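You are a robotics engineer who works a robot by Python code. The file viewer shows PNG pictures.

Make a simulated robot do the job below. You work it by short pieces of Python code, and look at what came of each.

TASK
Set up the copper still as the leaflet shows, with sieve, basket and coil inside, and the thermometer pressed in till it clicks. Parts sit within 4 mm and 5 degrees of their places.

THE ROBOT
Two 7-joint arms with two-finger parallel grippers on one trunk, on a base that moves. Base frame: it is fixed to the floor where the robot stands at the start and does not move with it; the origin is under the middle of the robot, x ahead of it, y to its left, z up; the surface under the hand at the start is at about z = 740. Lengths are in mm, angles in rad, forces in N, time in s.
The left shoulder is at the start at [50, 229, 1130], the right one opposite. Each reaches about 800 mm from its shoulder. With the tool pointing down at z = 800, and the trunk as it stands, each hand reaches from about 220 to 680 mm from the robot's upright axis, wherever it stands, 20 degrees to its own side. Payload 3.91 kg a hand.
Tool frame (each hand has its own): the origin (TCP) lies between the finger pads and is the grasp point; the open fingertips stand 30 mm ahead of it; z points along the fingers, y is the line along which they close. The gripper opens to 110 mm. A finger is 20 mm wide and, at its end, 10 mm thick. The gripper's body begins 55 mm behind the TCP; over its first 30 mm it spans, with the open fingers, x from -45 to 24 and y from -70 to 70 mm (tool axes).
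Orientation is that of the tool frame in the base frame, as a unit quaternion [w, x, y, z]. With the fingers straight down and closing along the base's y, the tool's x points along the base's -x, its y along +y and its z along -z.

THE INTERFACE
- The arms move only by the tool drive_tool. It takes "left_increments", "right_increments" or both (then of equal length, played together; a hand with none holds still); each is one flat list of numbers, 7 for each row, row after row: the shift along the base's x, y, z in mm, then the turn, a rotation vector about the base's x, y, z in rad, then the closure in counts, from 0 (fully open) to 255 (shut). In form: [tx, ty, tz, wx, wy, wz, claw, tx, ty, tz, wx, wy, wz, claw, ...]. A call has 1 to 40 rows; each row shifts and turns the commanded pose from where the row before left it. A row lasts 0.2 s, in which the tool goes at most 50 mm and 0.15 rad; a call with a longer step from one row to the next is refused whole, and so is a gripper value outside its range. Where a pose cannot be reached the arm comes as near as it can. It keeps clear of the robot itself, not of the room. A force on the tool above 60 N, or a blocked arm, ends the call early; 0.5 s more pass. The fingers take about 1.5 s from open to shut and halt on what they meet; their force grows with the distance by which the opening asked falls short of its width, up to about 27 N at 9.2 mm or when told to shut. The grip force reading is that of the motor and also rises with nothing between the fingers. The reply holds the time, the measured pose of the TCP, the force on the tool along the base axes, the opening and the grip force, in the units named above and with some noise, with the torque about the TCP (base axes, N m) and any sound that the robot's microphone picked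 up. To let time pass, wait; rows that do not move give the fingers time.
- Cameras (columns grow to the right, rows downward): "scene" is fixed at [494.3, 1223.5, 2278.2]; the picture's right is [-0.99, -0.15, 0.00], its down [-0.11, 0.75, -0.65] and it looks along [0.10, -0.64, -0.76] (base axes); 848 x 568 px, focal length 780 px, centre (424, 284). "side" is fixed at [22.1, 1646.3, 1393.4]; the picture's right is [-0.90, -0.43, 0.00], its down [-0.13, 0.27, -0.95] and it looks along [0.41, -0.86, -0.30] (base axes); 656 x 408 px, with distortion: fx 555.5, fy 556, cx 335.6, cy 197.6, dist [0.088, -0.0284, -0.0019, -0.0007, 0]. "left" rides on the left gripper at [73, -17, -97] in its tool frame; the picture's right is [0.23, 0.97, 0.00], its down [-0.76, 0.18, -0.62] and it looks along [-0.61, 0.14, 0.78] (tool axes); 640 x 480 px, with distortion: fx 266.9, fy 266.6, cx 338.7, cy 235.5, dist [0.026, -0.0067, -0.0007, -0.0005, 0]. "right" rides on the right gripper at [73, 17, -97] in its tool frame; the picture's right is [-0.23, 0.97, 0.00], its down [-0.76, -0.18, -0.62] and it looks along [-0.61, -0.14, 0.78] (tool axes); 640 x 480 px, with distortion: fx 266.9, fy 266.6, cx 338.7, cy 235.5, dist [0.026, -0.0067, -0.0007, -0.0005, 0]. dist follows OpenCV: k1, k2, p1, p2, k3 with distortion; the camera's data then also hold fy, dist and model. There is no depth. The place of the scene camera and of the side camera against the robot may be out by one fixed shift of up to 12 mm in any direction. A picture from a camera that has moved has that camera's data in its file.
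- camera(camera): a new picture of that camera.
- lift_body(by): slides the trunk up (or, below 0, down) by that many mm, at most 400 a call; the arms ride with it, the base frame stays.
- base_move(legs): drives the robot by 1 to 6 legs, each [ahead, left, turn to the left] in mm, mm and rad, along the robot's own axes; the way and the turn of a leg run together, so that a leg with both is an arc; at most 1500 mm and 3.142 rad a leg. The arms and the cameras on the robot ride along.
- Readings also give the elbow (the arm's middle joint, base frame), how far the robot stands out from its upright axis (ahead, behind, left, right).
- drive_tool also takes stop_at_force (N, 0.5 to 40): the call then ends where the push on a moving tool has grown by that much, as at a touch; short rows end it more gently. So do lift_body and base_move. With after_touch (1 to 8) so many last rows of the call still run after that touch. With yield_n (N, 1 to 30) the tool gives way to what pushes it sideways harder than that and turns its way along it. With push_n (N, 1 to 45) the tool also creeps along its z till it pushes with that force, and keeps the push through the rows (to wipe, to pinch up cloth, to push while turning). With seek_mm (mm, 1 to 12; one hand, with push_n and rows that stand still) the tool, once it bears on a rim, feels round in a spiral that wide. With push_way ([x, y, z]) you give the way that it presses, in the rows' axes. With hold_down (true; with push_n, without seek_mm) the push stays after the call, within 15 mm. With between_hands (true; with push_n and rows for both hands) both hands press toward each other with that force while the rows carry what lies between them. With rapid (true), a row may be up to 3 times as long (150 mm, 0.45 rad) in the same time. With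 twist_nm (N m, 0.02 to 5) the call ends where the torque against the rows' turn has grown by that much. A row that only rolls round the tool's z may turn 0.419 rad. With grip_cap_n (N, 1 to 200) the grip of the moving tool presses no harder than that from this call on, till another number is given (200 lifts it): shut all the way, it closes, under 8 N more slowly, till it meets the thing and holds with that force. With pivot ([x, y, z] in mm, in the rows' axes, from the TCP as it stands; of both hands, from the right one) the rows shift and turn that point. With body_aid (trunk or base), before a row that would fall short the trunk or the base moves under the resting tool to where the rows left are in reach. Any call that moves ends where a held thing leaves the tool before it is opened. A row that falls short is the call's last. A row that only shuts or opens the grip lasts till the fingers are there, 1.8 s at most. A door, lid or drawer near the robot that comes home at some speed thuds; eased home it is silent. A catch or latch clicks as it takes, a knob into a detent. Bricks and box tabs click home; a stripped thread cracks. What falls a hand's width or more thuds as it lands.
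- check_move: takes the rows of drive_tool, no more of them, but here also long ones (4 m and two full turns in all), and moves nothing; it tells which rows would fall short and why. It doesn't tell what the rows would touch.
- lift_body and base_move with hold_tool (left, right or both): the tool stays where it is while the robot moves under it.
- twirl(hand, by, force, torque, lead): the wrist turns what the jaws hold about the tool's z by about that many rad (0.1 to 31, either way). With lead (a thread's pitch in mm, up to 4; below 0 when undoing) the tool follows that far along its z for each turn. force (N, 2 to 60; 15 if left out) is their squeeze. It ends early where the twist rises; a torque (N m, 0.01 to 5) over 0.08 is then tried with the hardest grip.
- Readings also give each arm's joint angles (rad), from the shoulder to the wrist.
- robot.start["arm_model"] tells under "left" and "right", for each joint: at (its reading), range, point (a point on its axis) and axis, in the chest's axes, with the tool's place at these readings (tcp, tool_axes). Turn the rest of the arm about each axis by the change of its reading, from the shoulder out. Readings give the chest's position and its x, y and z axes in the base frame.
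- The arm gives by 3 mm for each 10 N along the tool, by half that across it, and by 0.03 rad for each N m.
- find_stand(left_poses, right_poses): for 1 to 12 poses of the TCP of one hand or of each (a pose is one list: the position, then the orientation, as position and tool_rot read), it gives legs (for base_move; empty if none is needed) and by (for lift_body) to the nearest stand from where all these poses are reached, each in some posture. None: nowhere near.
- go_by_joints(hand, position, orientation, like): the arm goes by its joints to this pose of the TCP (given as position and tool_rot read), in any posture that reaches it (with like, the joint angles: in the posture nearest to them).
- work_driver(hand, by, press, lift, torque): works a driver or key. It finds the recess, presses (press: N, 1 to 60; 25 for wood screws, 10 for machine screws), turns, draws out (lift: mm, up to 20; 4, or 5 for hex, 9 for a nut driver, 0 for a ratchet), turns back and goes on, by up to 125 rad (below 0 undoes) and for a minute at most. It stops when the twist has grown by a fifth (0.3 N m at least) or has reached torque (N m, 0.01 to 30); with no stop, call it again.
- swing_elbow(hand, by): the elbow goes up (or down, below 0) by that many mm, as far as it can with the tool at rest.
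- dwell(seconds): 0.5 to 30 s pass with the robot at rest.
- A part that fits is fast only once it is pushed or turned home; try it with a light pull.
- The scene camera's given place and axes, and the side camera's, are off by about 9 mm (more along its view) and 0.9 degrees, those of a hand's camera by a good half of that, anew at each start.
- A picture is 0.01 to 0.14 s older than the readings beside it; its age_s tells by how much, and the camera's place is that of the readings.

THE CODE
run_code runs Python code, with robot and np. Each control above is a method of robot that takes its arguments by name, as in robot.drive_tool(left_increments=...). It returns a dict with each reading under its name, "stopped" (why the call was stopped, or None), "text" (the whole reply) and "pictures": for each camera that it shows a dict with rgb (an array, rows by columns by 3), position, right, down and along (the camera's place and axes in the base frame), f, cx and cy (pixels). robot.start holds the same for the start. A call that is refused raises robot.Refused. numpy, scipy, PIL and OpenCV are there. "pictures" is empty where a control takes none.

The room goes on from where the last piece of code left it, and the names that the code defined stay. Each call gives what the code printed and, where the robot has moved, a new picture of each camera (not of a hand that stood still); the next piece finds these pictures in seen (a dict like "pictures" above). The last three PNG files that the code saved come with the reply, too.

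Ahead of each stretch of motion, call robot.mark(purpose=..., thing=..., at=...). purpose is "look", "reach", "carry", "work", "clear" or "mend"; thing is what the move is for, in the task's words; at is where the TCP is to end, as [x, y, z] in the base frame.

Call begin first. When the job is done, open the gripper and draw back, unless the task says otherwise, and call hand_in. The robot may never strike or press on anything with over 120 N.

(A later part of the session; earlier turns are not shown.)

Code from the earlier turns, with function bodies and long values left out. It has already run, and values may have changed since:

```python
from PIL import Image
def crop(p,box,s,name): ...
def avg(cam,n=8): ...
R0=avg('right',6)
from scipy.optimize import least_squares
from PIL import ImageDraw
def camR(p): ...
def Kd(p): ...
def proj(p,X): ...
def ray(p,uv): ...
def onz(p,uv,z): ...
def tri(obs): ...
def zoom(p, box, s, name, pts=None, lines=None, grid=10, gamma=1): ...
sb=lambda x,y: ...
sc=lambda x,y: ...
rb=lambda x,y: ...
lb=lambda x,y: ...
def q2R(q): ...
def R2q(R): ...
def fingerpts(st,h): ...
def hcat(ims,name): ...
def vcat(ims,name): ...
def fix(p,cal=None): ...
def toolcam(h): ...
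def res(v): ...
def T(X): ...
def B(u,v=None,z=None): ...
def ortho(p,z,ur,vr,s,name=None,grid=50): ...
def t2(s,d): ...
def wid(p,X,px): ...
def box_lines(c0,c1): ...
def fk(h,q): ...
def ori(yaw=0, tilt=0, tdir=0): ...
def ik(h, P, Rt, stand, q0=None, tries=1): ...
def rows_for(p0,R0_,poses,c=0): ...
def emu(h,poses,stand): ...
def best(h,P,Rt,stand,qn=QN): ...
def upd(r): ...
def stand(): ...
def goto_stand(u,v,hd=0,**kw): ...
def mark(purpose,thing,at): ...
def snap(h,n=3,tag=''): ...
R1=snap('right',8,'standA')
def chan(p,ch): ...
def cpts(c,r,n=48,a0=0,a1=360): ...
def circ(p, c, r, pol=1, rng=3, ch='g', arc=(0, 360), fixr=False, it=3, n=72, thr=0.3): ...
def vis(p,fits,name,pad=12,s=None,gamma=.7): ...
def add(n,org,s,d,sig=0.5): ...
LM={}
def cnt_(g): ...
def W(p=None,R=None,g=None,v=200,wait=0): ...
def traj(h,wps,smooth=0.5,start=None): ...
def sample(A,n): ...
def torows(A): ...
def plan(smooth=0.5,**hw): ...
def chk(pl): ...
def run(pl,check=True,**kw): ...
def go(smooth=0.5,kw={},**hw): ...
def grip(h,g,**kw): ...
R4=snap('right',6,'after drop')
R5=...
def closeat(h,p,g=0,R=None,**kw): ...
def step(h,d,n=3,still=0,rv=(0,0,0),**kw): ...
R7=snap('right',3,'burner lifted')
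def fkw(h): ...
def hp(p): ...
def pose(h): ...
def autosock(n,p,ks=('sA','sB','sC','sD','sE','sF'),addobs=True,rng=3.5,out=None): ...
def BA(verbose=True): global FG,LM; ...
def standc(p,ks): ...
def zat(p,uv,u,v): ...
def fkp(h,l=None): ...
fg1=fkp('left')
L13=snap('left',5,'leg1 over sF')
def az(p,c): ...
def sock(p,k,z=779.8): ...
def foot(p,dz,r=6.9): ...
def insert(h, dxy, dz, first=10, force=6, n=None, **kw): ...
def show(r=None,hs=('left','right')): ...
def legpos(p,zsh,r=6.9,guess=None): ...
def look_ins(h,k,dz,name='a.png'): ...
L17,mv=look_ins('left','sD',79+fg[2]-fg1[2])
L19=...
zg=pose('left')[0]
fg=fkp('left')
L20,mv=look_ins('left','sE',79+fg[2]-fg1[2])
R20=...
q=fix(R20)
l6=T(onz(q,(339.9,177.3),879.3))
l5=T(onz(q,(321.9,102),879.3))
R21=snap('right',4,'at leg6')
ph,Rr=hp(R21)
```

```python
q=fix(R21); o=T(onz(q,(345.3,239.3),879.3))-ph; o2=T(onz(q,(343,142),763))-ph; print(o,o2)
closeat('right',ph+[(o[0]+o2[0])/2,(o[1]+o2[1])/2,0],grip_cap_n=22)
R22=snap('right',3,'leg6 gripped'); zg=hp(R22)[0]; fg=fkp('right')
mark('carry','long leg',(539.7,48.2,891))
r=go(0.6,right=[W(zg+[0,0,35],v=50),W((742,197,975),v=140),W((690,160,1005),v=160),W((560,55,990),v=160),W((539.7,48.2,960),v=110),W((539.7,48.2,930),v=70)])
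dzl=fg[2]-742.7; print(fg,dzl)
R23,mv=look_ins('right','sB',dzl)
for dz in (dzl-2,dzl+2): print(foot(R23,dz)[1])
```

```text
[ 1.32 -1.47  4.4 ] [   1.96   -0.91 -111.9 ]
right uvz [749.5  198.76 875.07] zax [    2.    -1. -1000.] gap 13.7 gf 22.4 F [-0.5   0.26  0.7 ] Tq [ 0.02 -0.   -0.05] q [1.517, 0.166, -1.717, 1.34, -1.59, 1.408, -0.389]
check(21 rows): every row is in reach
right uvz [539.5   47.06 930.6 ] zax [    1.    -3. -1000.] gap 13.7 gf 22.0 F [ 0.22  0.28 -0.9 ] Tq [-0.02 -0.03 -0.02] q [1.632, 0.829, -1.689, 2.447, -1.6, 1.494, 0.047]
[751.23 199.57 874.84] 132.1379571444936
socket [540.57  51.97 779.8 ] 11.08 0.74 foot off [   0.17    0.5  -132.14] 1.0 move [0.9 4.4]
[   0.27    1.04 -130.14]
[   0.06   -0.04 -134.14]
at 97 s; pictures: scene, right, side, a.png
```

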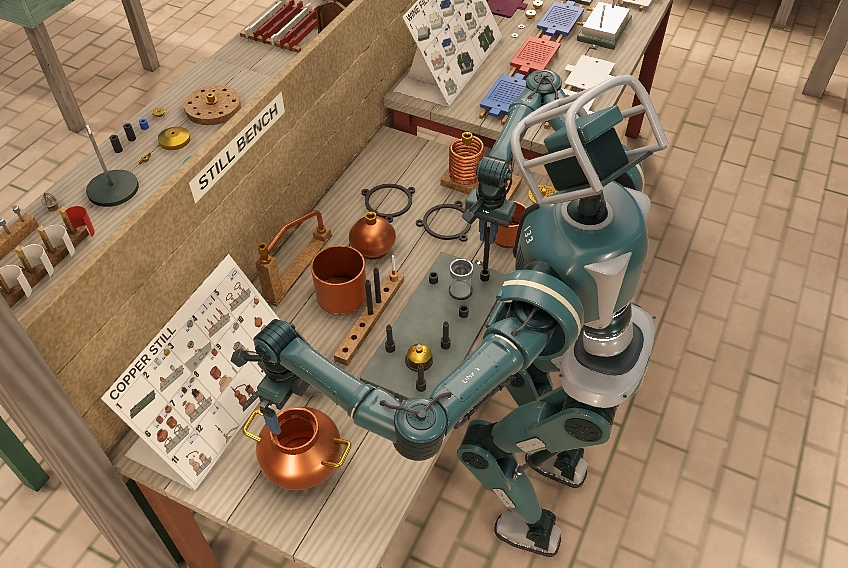

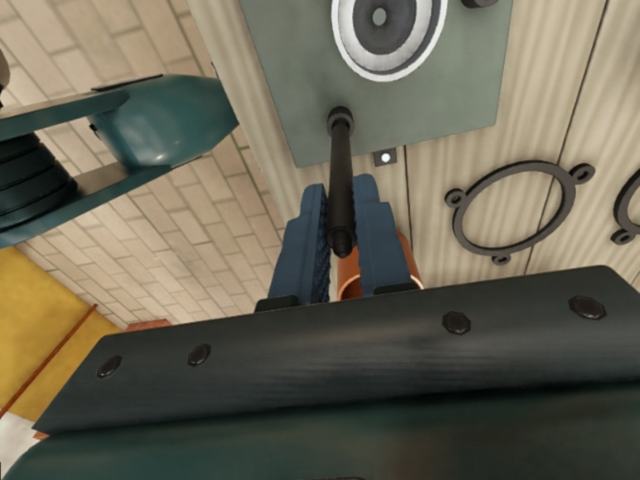

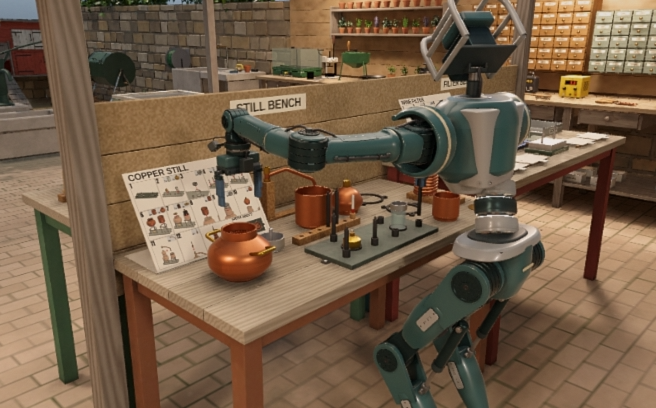

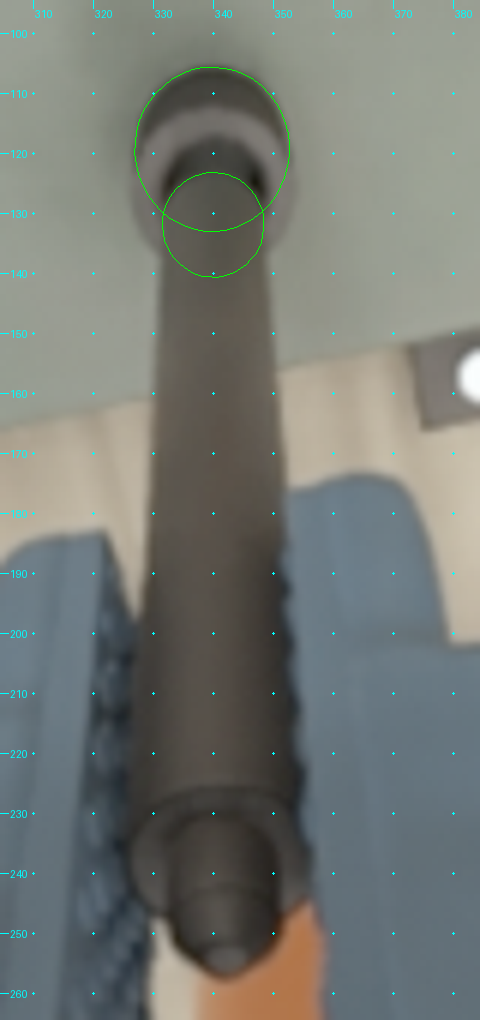

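```python
def sock(p,k,z=779.8,c0=None):
    q=fix(p); c=np.r_[(LM[k] if c0 is None else c0)[:2],z]; a=az(q,c)
    fi=circ(q,c,7.4,1,3,'g',arc=(a-85,a+85),fixr=True); c=fi['c']
    E=[]
    for arc,pol in (((a-45,a+45),-1),((a+85,a+125),1),((a-125,a-85),1)):
        f=circ(q,c,12,pol,1.5,'g',arc=arc,fixr=True,it=1,n=24)
        if f: E.append(f['E'])
    E=np.concatenate(E); s=least_squares(lambda x:np.linalg.norm(E[:,:2]-x[:2],axis=1)-x[2],np.r_[c[:2],12],loss='cauchy',f_scale=.3)
    print('  inner',fi['c'][:2],'outer',s.x)
    return dict(c=np.r_[(s.x[:2]+fi['c'][:2])/2,z],r=s.x[2],frac=(np.abs(s.fun)<.5).mean())
for p,k in((L13,'sF'),(L17,'sD'),(L20,'sE')): sock(p,k)
R23,mv=look_ins('right','sB',dzl)
```

```text
inner [540.01 420.78] outer [540.01 421.06  11.85]
  inner [538.03 286.66] outer [538.1  286.99  11.86]
  inner [655.61 353.36] outer [655.53 353.77  11.93]
  inner [540.01  46.88] outer [539.38  45.95  12.04]
socket [539.69  46.41 779.8 ] 12.04 0.97 foot off [   0.12    0.48 -132.14] 1.0 move [ 0.08 -1.13]
at 97 s; pictures: a.png
```

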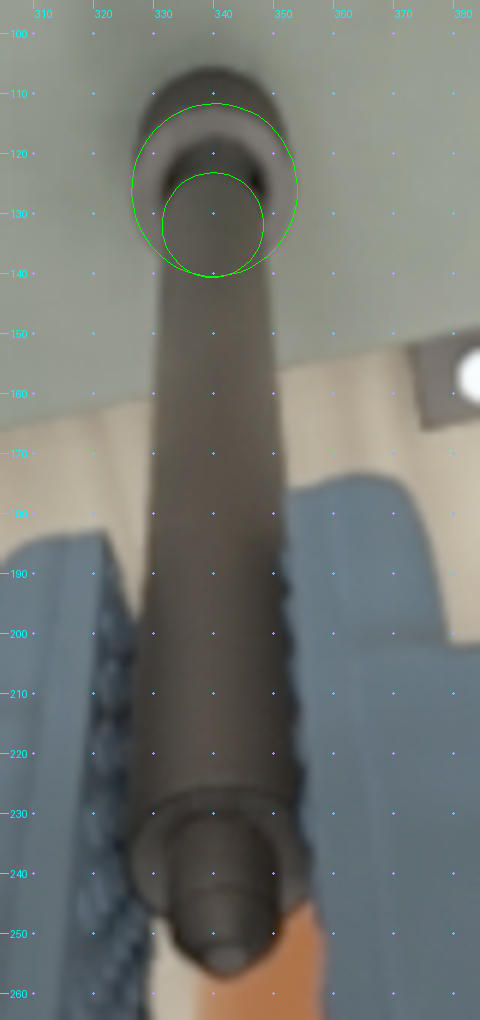

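```python
r=insert('right',mv,47)
print('above grasp',fkp('right')[2]-fg[2])
def nextleg(tgt,name='a.png'):
    p0=pose('right')[0]
    r=go(right=[W(p0+[0,0,55],v=120),W(p0+[40,25,70],v=160),W((tgt[0]-20,tgt[1]-10,948),v=180),W((tgt[0],tgt[1],922),ori(-90),v=100),W((tgt[0],tgt[1],875),v=70)])
    p=snap('right',4,'at leg'); ph,Rr=hp(p)
    zoom(p,(295,110,395,270),6,name,grid=10,gamma=.6,lines=[proj(fix(p),cpts(ph+[0,0,z],6.9)) for z in(879.3-ph[2],763-ph[2])]); return p
if abs(fkp('right')[2]-fg[2]-16)<3:
    mark('clear','long leg',(540,48,950)); grip('right',31)
    mark('reach','long leg',(748.5,242.3,875))
    R24=nextleg((748.5,242.3))
```

```text
STOPPED: stopped in row 12 (right hand): the force on the tool changed by as much as was asked; the
right uvz [539.78  46.63 891.85] zax [    2.    -1. -1000.] gap 13.7 gf 21.9 F [-0.51 -0.37  0.6 ] Tq [ 0.03 -0.01 -0.06] q [1.564, 0.822, -1.796, 2.429, -1.751, 1.426, 0.052]
travel 39.9 fk [540.16  46.63 889.39]
above grasp 14.555913302850286
right uvz [538.62  47.45 891.31] zax [    1.    -2. -1000.] gap 30.8 gf 0.1 F [1.21 0.5  0.  ] Tq [-0.03  0.    0.02] q [1.564, 0.826, -1.796, 2.431, -1.751, 1.426, 0.051]
{'left_mean force': [0.02, -0.32, 0.27], 'right_mean force': [0.03, 0.04, 0.05]}
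check(18 rows): every row is in reach
right uvz [748.01 240.54 874.03] zax [   -2.     3. -1000.] gap 30.8 gf 0.0 F [0.23 0.92 0.8 ] Tq [-0.02  0.02  0.03] q [1.513, 0.035, -1.712, 1.213, -1.573, 1.415, -0.382]
at 105 s; pictures: scene, right, side, a.png
```

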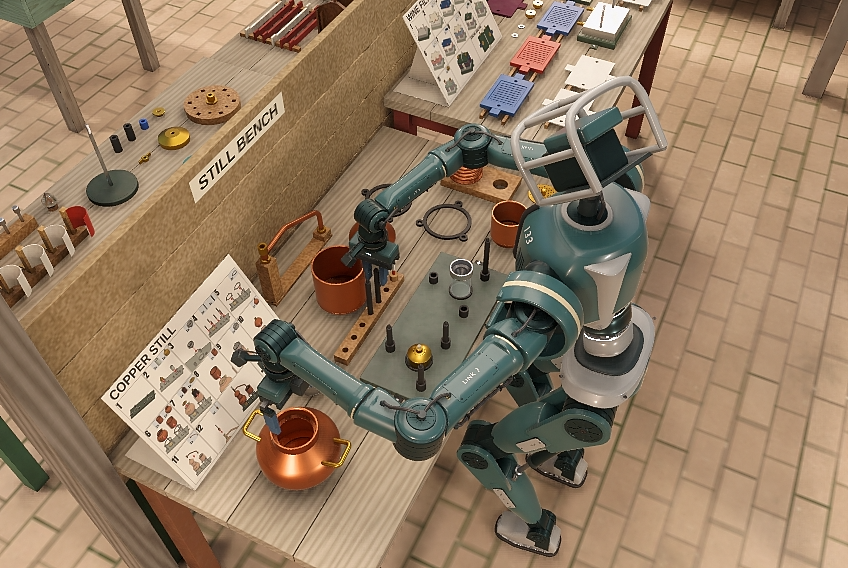

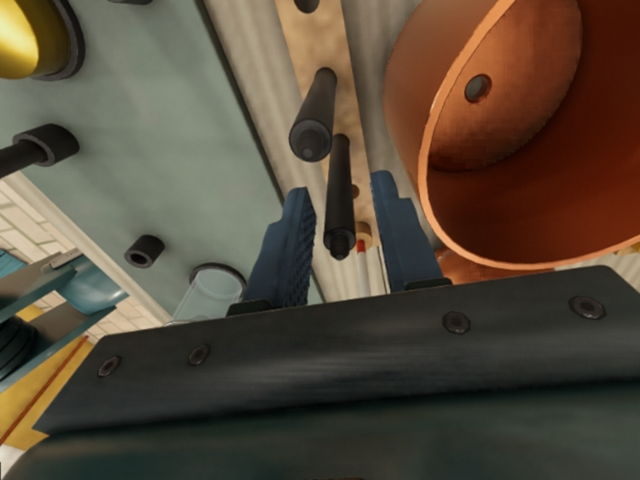

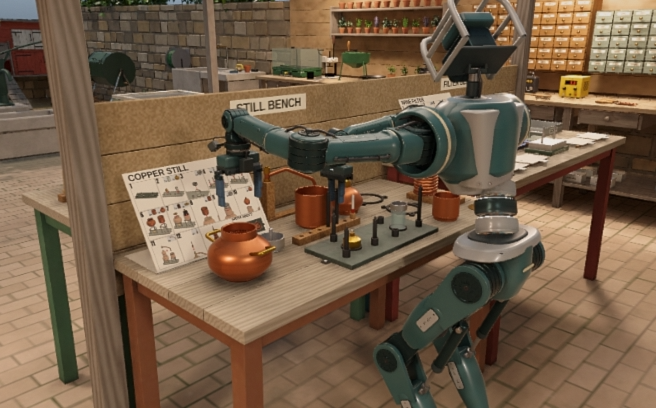

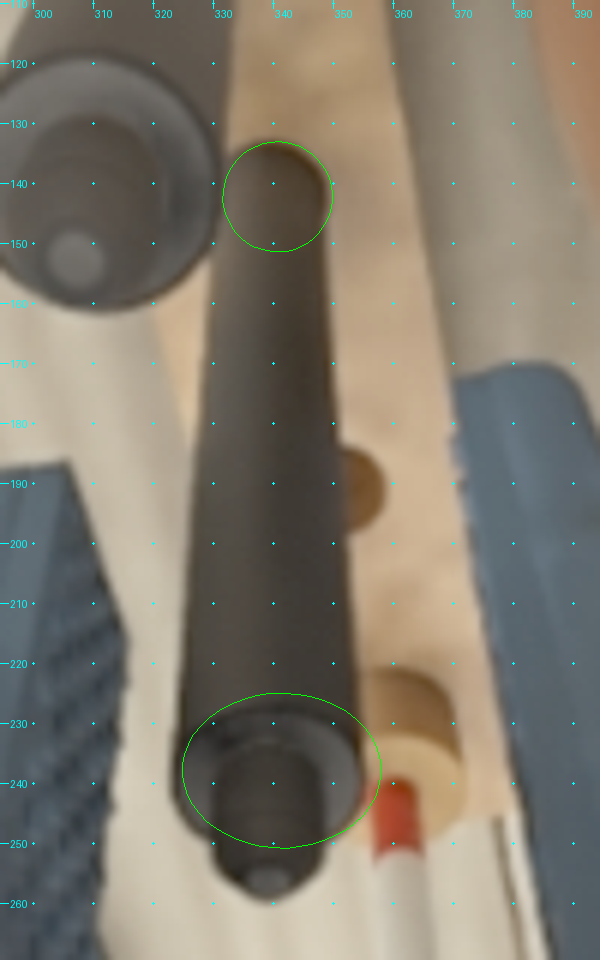

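```python
ph=hp(R24)[0]
closeat('right',ph+[-0.8,-0.3,0])
zg=pose('right')[0]; fg=fkp('right')
mark('carry','long leg',(539.7,181.5,891))
r=go(0.6,right=[W(zg+[0,0,35],v=50),W((738,238,945),v=110),W((565,189,945),v=160),W((539.7,181.5,930),ori(-90),v=60)])
R25,mv=look_ins('right','sC',fg[2]-742.7)
```

```text
right uvz [748.56 240.92 875.29] zax [   -2.     0. -1000.] gap 13.8 gf 21.9 F [ 0.06 -0.19 -0.1 ] Tq [-0.05 -0.03  0.  ] q [1.515, 0.035, -1.712, 1.218, -1.573, 1.417, -0.379]
check(17 rows): every row is in reach
right uvz [539.89 182.37 930.1 ] zax [   -1.     2. -1000.] gap 13.8 gf 21.8 F [-0.19 -0.38 -1.6 ] Tq [0.02 0.01 0.  ] q [1.648, 0.3, -1.681, 2.178, -1.56, 1.456, 0.309]
  inner [539.38 181.58] outer [538.97 180.8   12.1 ]
socket [539.18 181.19 779.8 ] 12.1 1.0 foot off [  -0.02    0.27 -132.11] 1.0 move [-0.7  -1.45]
at 110 s; pictures: scene, right, side, a.png
```

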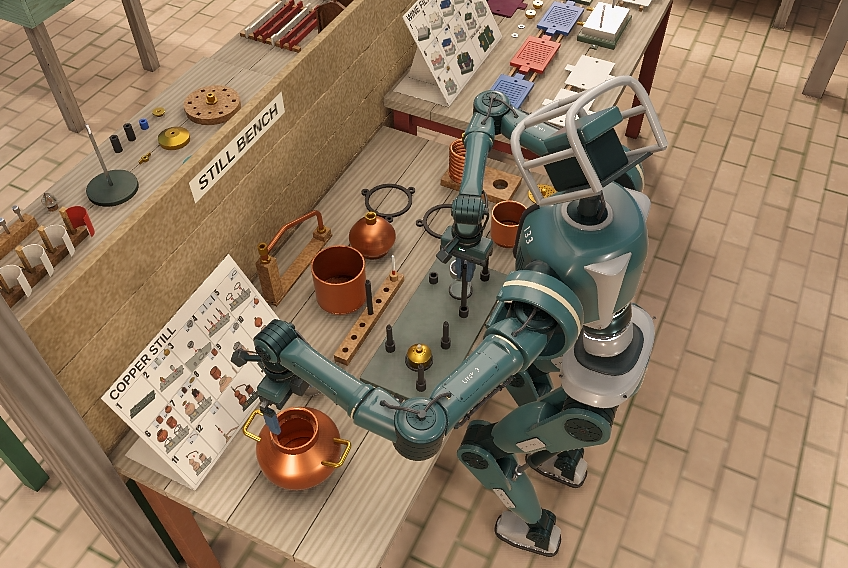

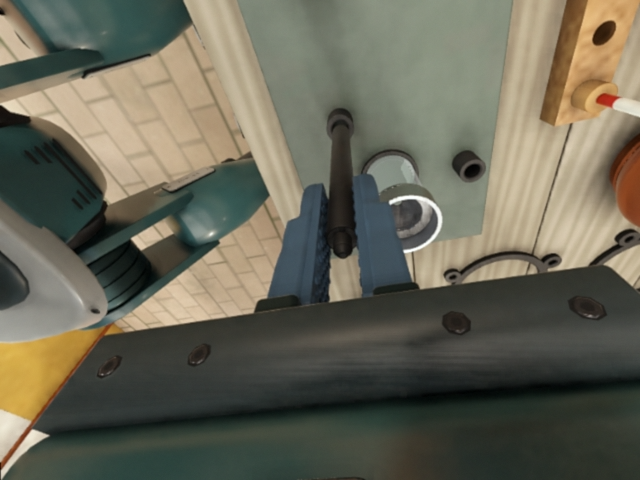

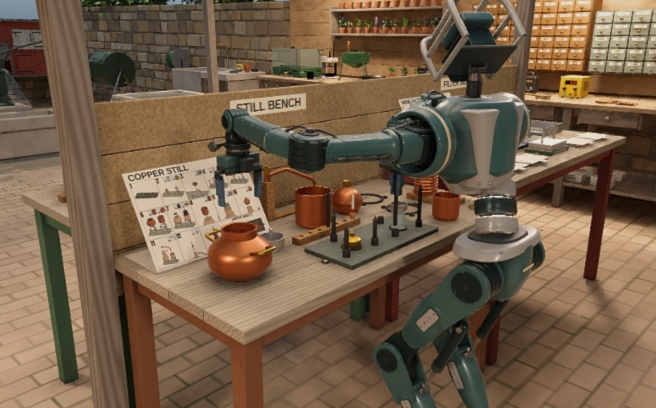

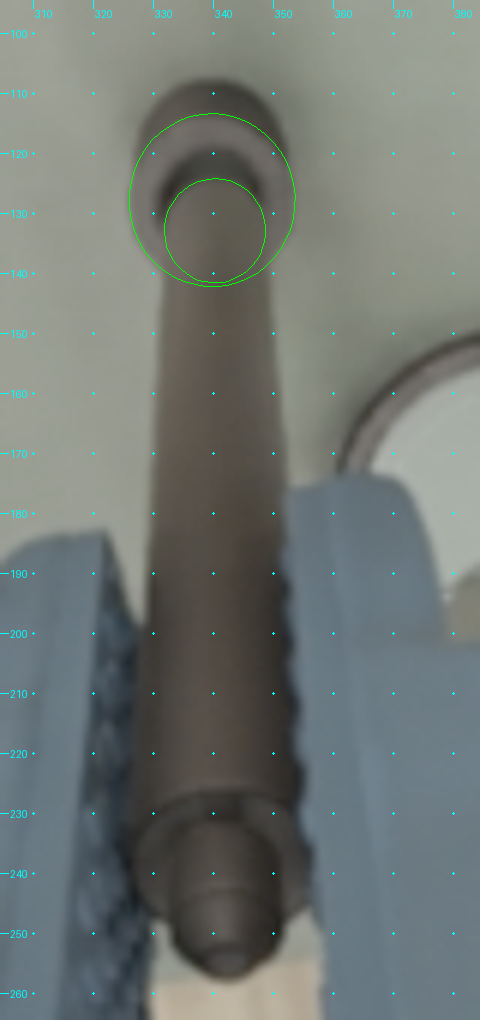

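```python
q=fix(R24); l4=T(onz(q,(308.8,140.3),879.8)); print(l4-hp(R24)[0])
r=insert('right',mv,47)
print('above grasp',fkp('right')[2]-fg[2])
if abs(fkp('right')[2]-fg[2]-16)<3:
    mark('clear','long leg',(540,181,950)); grip('right',31)
    mark('reach','long leg',(747,284,875))
    R26=nextleg((747,284.3))
```

```text
[-1.39 42.08  5.77]
STOPPED: stopped in row 12 (right hand): the force on the tool changed by as much as was asked; the
right uvz [539.95 180.29 892.6 ] zax [   -1.     0. -1000.] gap 13.8 gf 21.9 F [-0.28  0.22 -0.1 ] Tq [0. 0. 0.] q [1.578, 0.295, -1.761, 2.169, -1.672, 1.41, 0.319]
travel 38.4 fk [539.93 180.64 889.96]
above grasp 15.143882636068156
right uvz [539.95 180.3  892.59] zax [   -1.     0. -1000.] gap 30.7 gf 0.0 F [-0.44  0.7  -0.2 ] Tq [0.   0.02 0.  ] q [1.578, 0.295, -1.761, 2.169, -1.672, 1.41, 0.319]
{'left_mean force': [-0.3, 0.24, 0.0], 'right_mean force': [0.05, -0.48, -0.14]}
check(17 rows): every row is in reach
right uvz [746.47 285.23 874.66] zax [    4.     4. -1000.] gap 30.7 gf 0.1 F [-0.51 -0.37  0.1 ] Tq [-0.01 -0.    0.01] q [1.499, -0.106, -1.705, 1.066, -1.573, 1.421, -0.394]
at 117 s; pictures: scene, right, side, a.png
```

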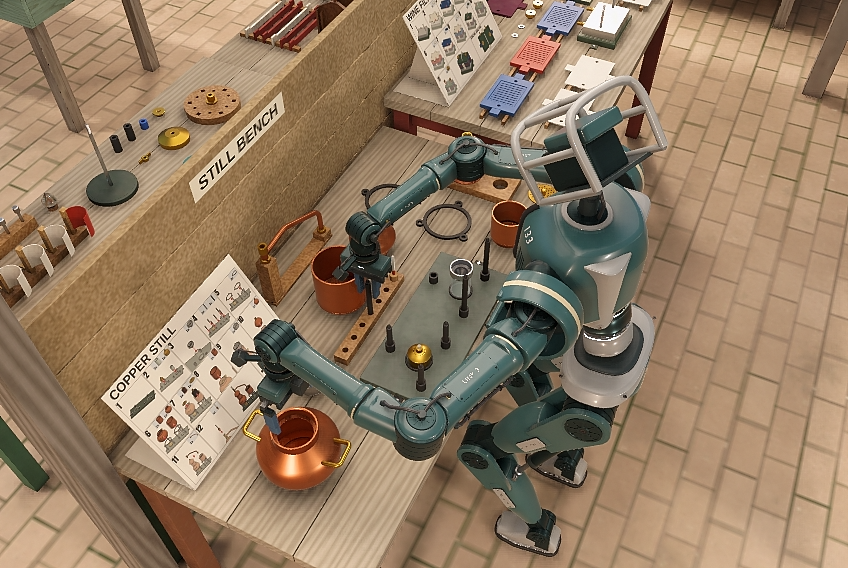

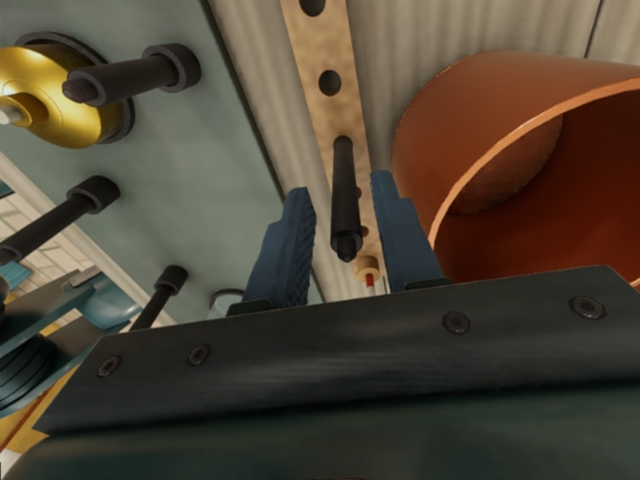

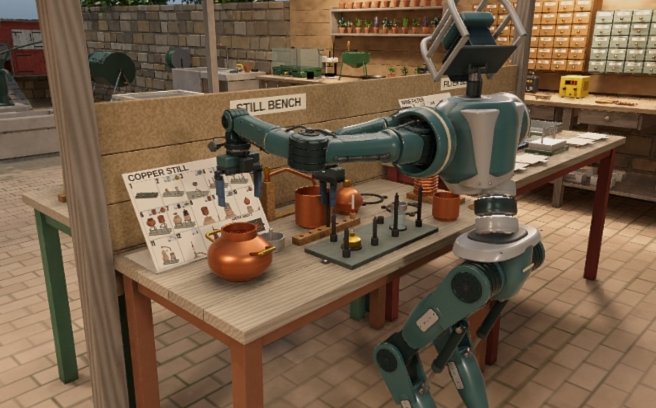

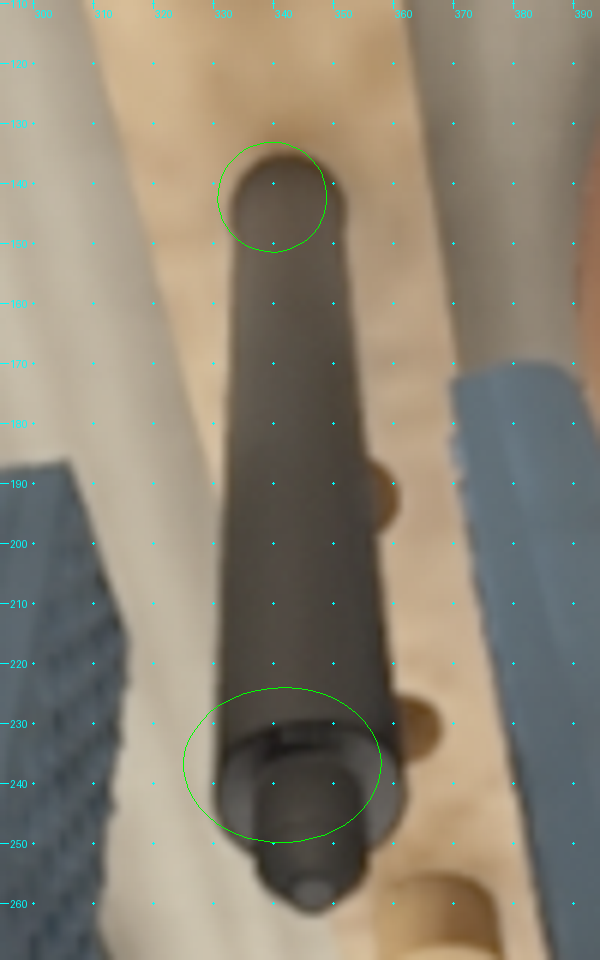

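```python
ph=hp(R26)[0]; q=fix(R26); o=T(onz(q,(346.3,241.5),879.8))-ph; o2=T(onz(q,(342.7,144),763))-ph; print(o,o2)
closeat('right',ph+[(o[0]+o2[0])/2,(o[1]+o2[1])/2,0],R=ori(-90))
zg=pose('right')[0]; fg=fkp('right')
mark('carry','long leg',(655,114.4,891))
r=go(0.6,right=[W(zg+[0,0,35],v=50),W((740,275,945),v=110),W((664,135,945),v=160),W((655,114.4,930),ori(-90),v=60)])
R27,mv=look_ins('right','sA',fg[2]-742.7)
```

```text
[ 1.58 -2.16  5.14] [   1.87   -1.52 -111.66]
right uvz [747.9  282.71 874.27] zax [   -5.    -1. -1000.] gap 13.5 gf 21.6 F [-0.45 -0.88  0.  ] Tq [-0.05 -0.04 -0.03] q [1.497, -0.106, -1.705, 1.054, -1.567, 1.428, -0.398]
check(16 rows): every row is in reach
right uvz [656.27 113.86 928.97] zax [    7.     4. -1000.] gap 13.5 gf 21.4 F [-0.03  0.1  -1.5 ] Tq [ 0.01 -0.01 -0.01] q [1.613, 0.539, -1.676, 1.948, -1.571, 1.475, -0.166]
  inner [657.32 113.94] outer [656.8  113.03  12.05]
socket [657.06 113.49 779.8 ] 12.05 1.0 foot off [   1.08    2.26 -129.45] 0.87 move [-0.3  -2.64]
at 122 s; pictures: scene, right, side, a.png
```

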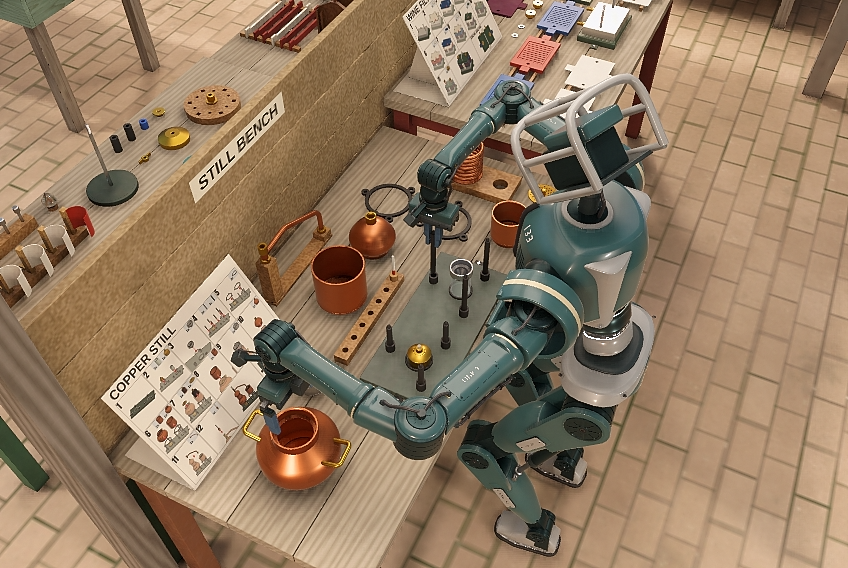

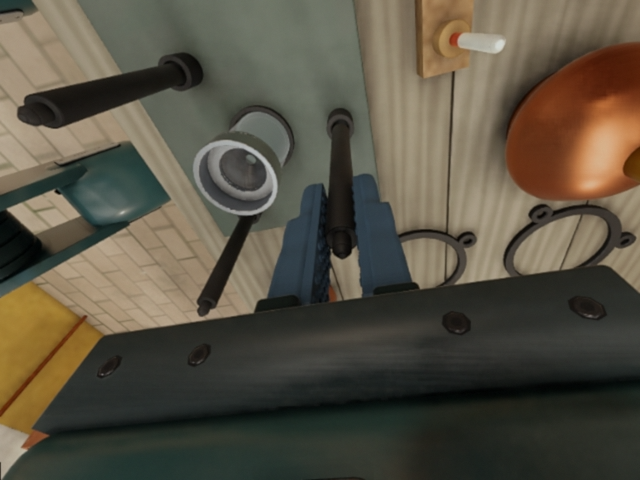

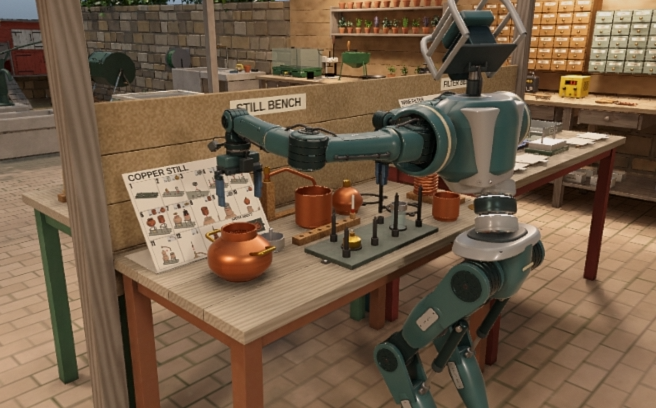

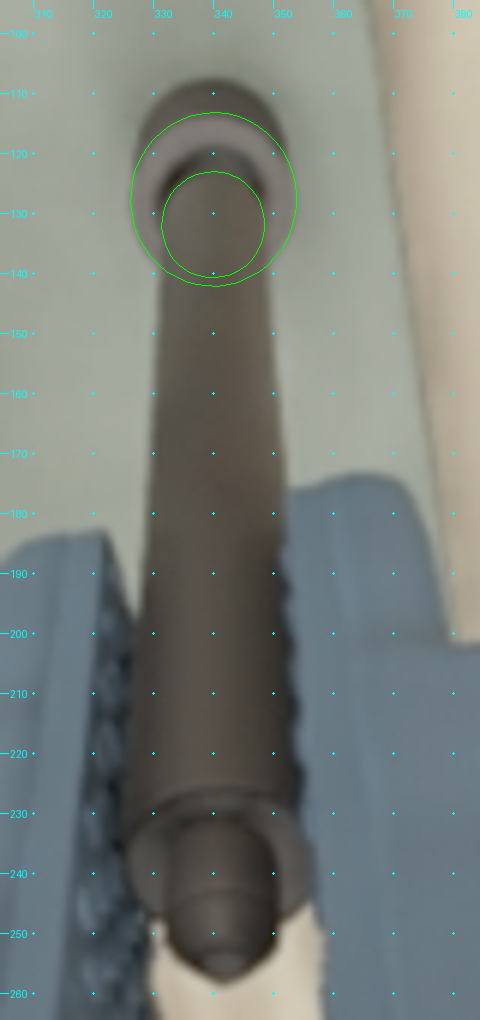

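```python
r=insert('right',(-0.2,-2.0),46)
print('above grasp',fkp('right')[2]-fg[2])
R28=snap('right',3,'leg4 in')
ims=[]
for n,p,c in (('R1',R1,(907,-115)),('R4',R4,(907,-115)),('R5',R5,(907,-115)),('R1',R1,(719.5,-110)),('R23',R23,(719.5,-110)),('R0',R0,(719.5,-110))):
    im=ortho(fix(p),748,(c[0]-100,c[0]+100),(c[1]-100,c[1]+100),3,grid=0); dr=ImageDraw.Draw(im)
    for rr in (58,68): dr.ellipse([300-3*rr,300-3*rr,300+3*rr,300+3*rr],outline=(0,255,0))
    ims.append(im)
vcat([hcat(ims[:3],None),hcat(ims[3:],None)],'a.png')
hcat([zoom(R28,(305,95,385,265),4,None,grid=10,gamma=.6),zoom(R7,(130,100,270,260),6,None,gamma=.7,lines=[proj(fix(R7),cpts((867.2,-181.6,z),rr)) for z,rr in((741.5,11),(748,11),(748,4.5))])],'b.png')
```

```text
STOPPED: stopped in row 11 (right hand): the force on the tool changed by as much as was asked; the
right uvz [655.52 111.91 889.64] zax [    3.     4. -1000.] gap 13.5 gf 21.9 F [-1.21 -0.5   0.5 ] Tq [-0.01  0.01 -0.02] q [1.543, 0.539, -1.723, 1.934, -1.655, 1.421, -0.169]
travel 38.7 fk [655.57 111.87 888.58]
above grasp 16.422020483861957
at 125 s; pictures: scene, right, side, a.png, b.png
```

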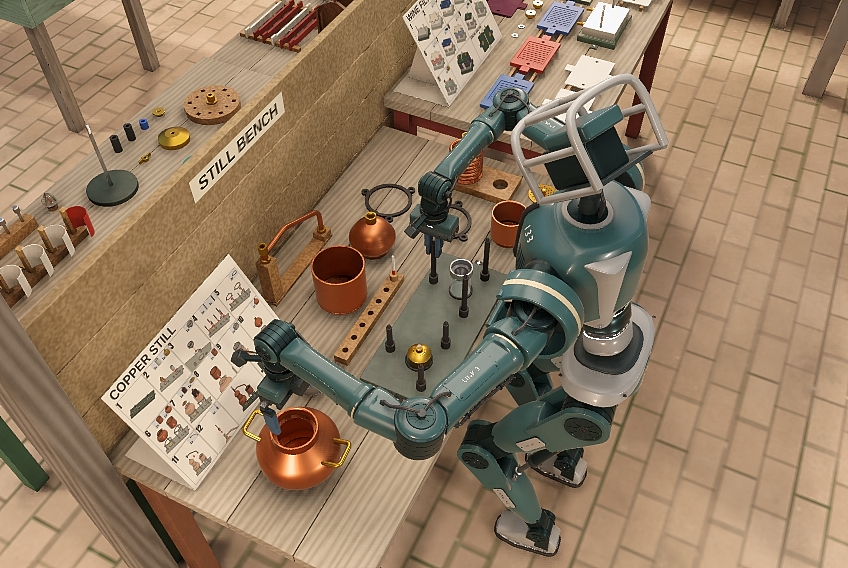

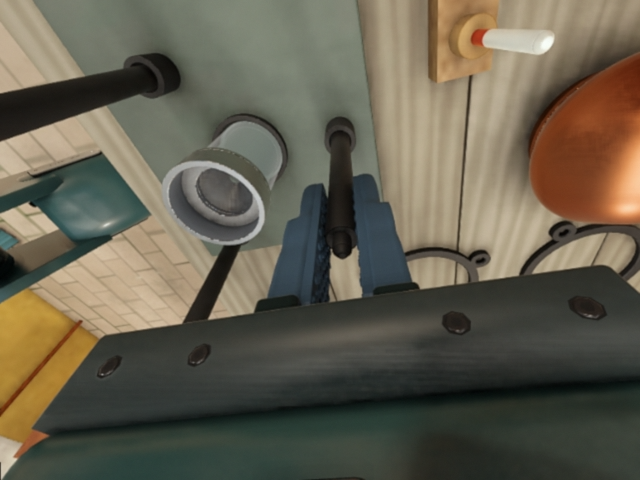

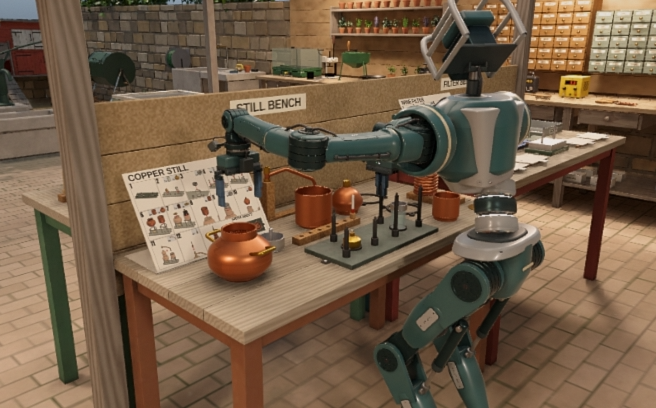

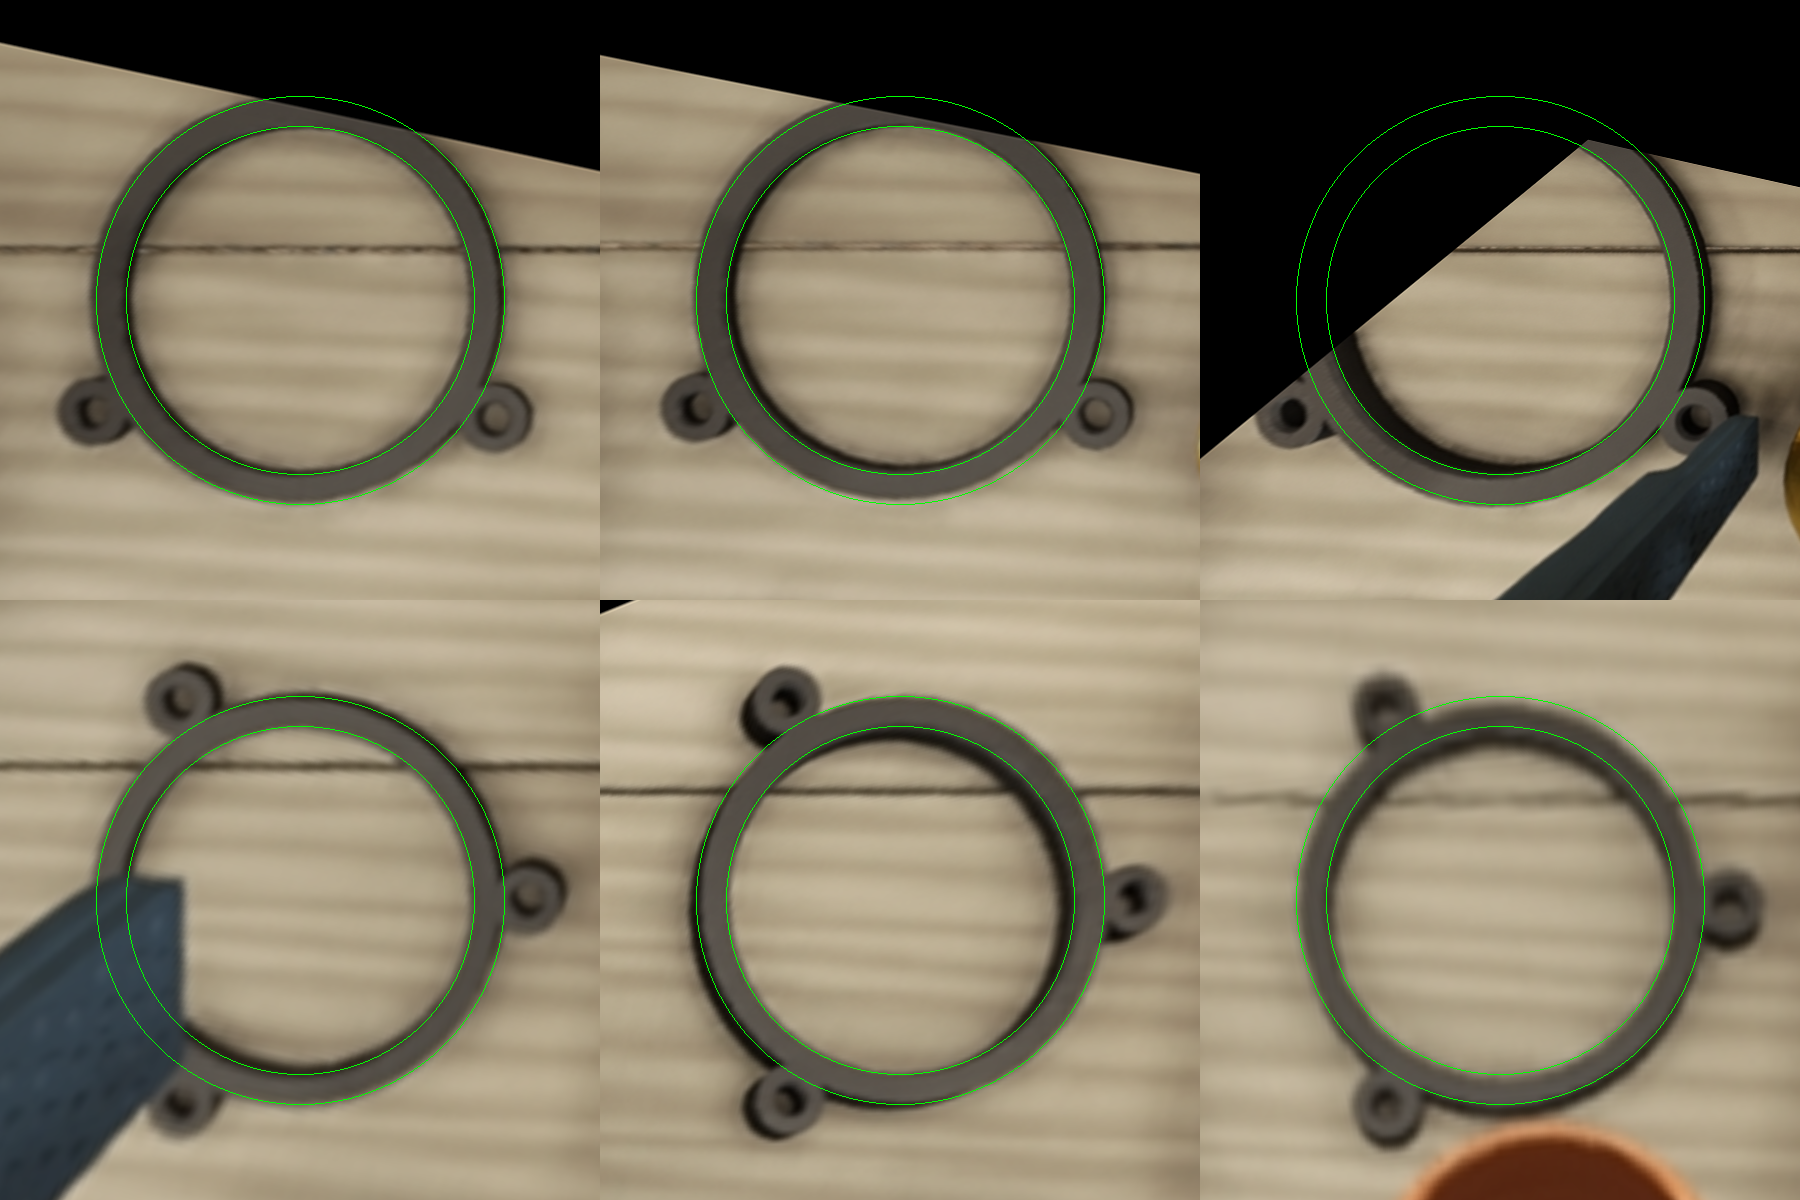

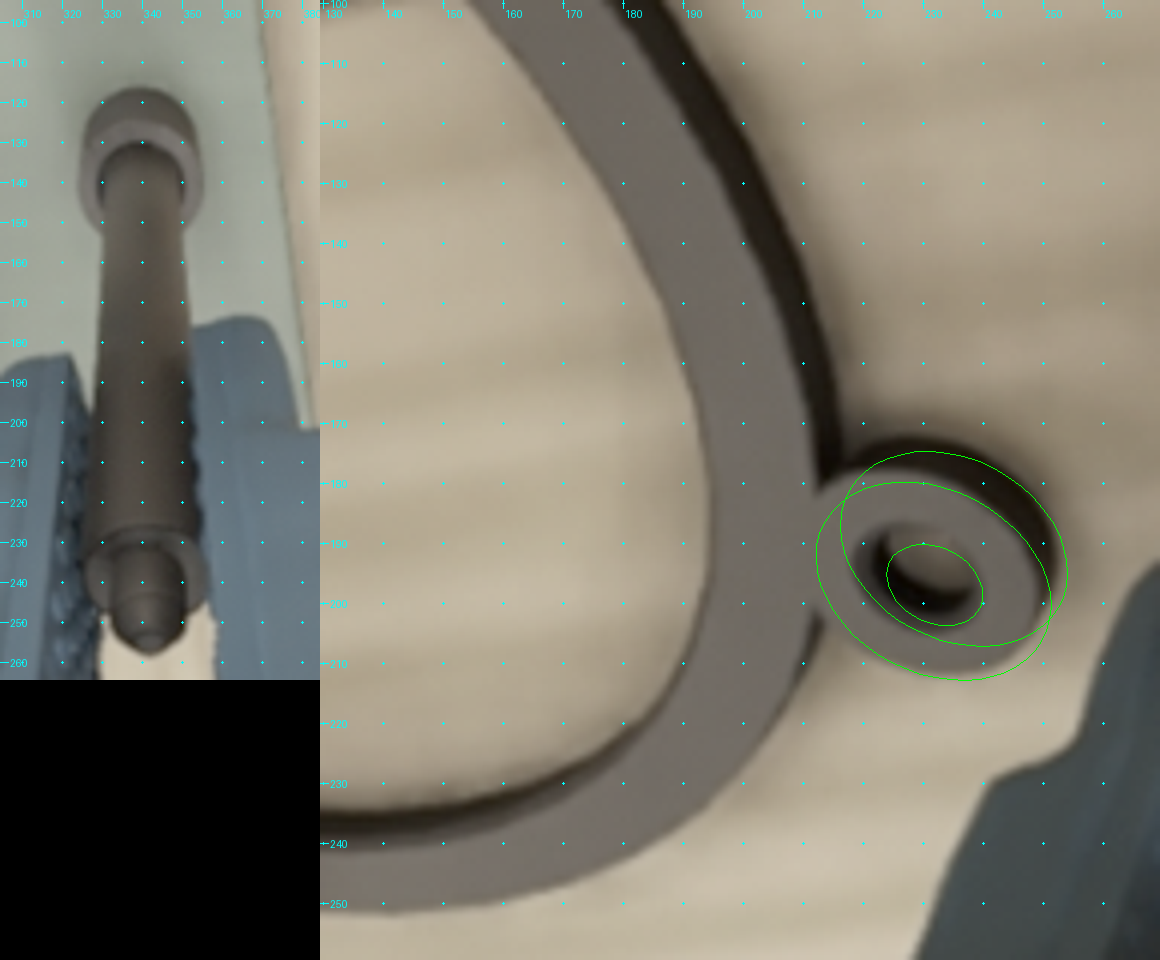

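```python
mark('clear','long leg',(655,114,950)); grip('right',30)
c1=np.array([719.7,-110.1]); a1=-29.6
pp=c1+62.6*np.array([np.cos(np.radians(a1)),np.sin(np.radians(a1))])
mark('reach','ring',(pp[0],pp[1],773))
p0=pose('right')[0]
r=go(0.6,right=[W(p0+[0,0,58],v=120),W((675,70,952),v=160),W((765,-122,840),ori(a1-90),v=190),W((pp[0],pp[1],800),v=90)])
R29=snap('right',5,'over ring1'); q=fix(R29); ph,Rr=hp(R29)
def ringview(p,c,z,name,ears=None,s=5,half=100):
    im=ortho(fix(p),z,(c[0]-half,c[0]+half),(c[1]-half,c[1]+half),s,grid=0); im=Image.fromarray((255*(np.array(im)/255)**.7).astype(np.uint8)); dr=ImageDraw.Draw(im); m=half*s
    for rr in (57.7,67.6): dr.ellipse([m-s*rr,m-s*rr,m+s*rr,m+s*rr],outline=(0,255,0))
    if ears is not None:
        for k in range(3):
            a=np.radians(ears+120*k); x=m-s*76.9*np.sin(a); y=m-s*76.9*np.cos(a)
            for rr in(5,11.5): dr.ellipse([x-s*rr,y-s*rr,x+s*rr,y+s*rr],outline=(0,255,0))
    if name: im.save(name)
    return im
ringview(R29,c1,747.5,'a.png',a1+60)
```

```text
right uvz [655.62 111.85 889.64] zax [    3.     4. -1000.] gap 30.4 gf 0.0 F [ 0.41  0.03 -0.5 ] Tq [-0.02  0.   -0.01] q [1.543, 0.539, -1.723, 1.934, -1.655, 1.421, -0.169]
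{'left_mean force': [0.17, -0.31, 0.24], 'right_mean force': [-0.45, 0.12, -0.22]}
check(16 rows): every row is in reach
right uvz [ 773.12 -139.87  800.27] zax [   -6.    -5. -1000.] gap 30.4 gf 0.1 F [-0.44 -0.25  0.6 ] Tq [-0.01 -0.03  0.04] q [1.353, 0.873, -1.721, 1.36, -1.648, 1.241, -0.541]
at 129 s; pictures: scene, right, side, a.png
```

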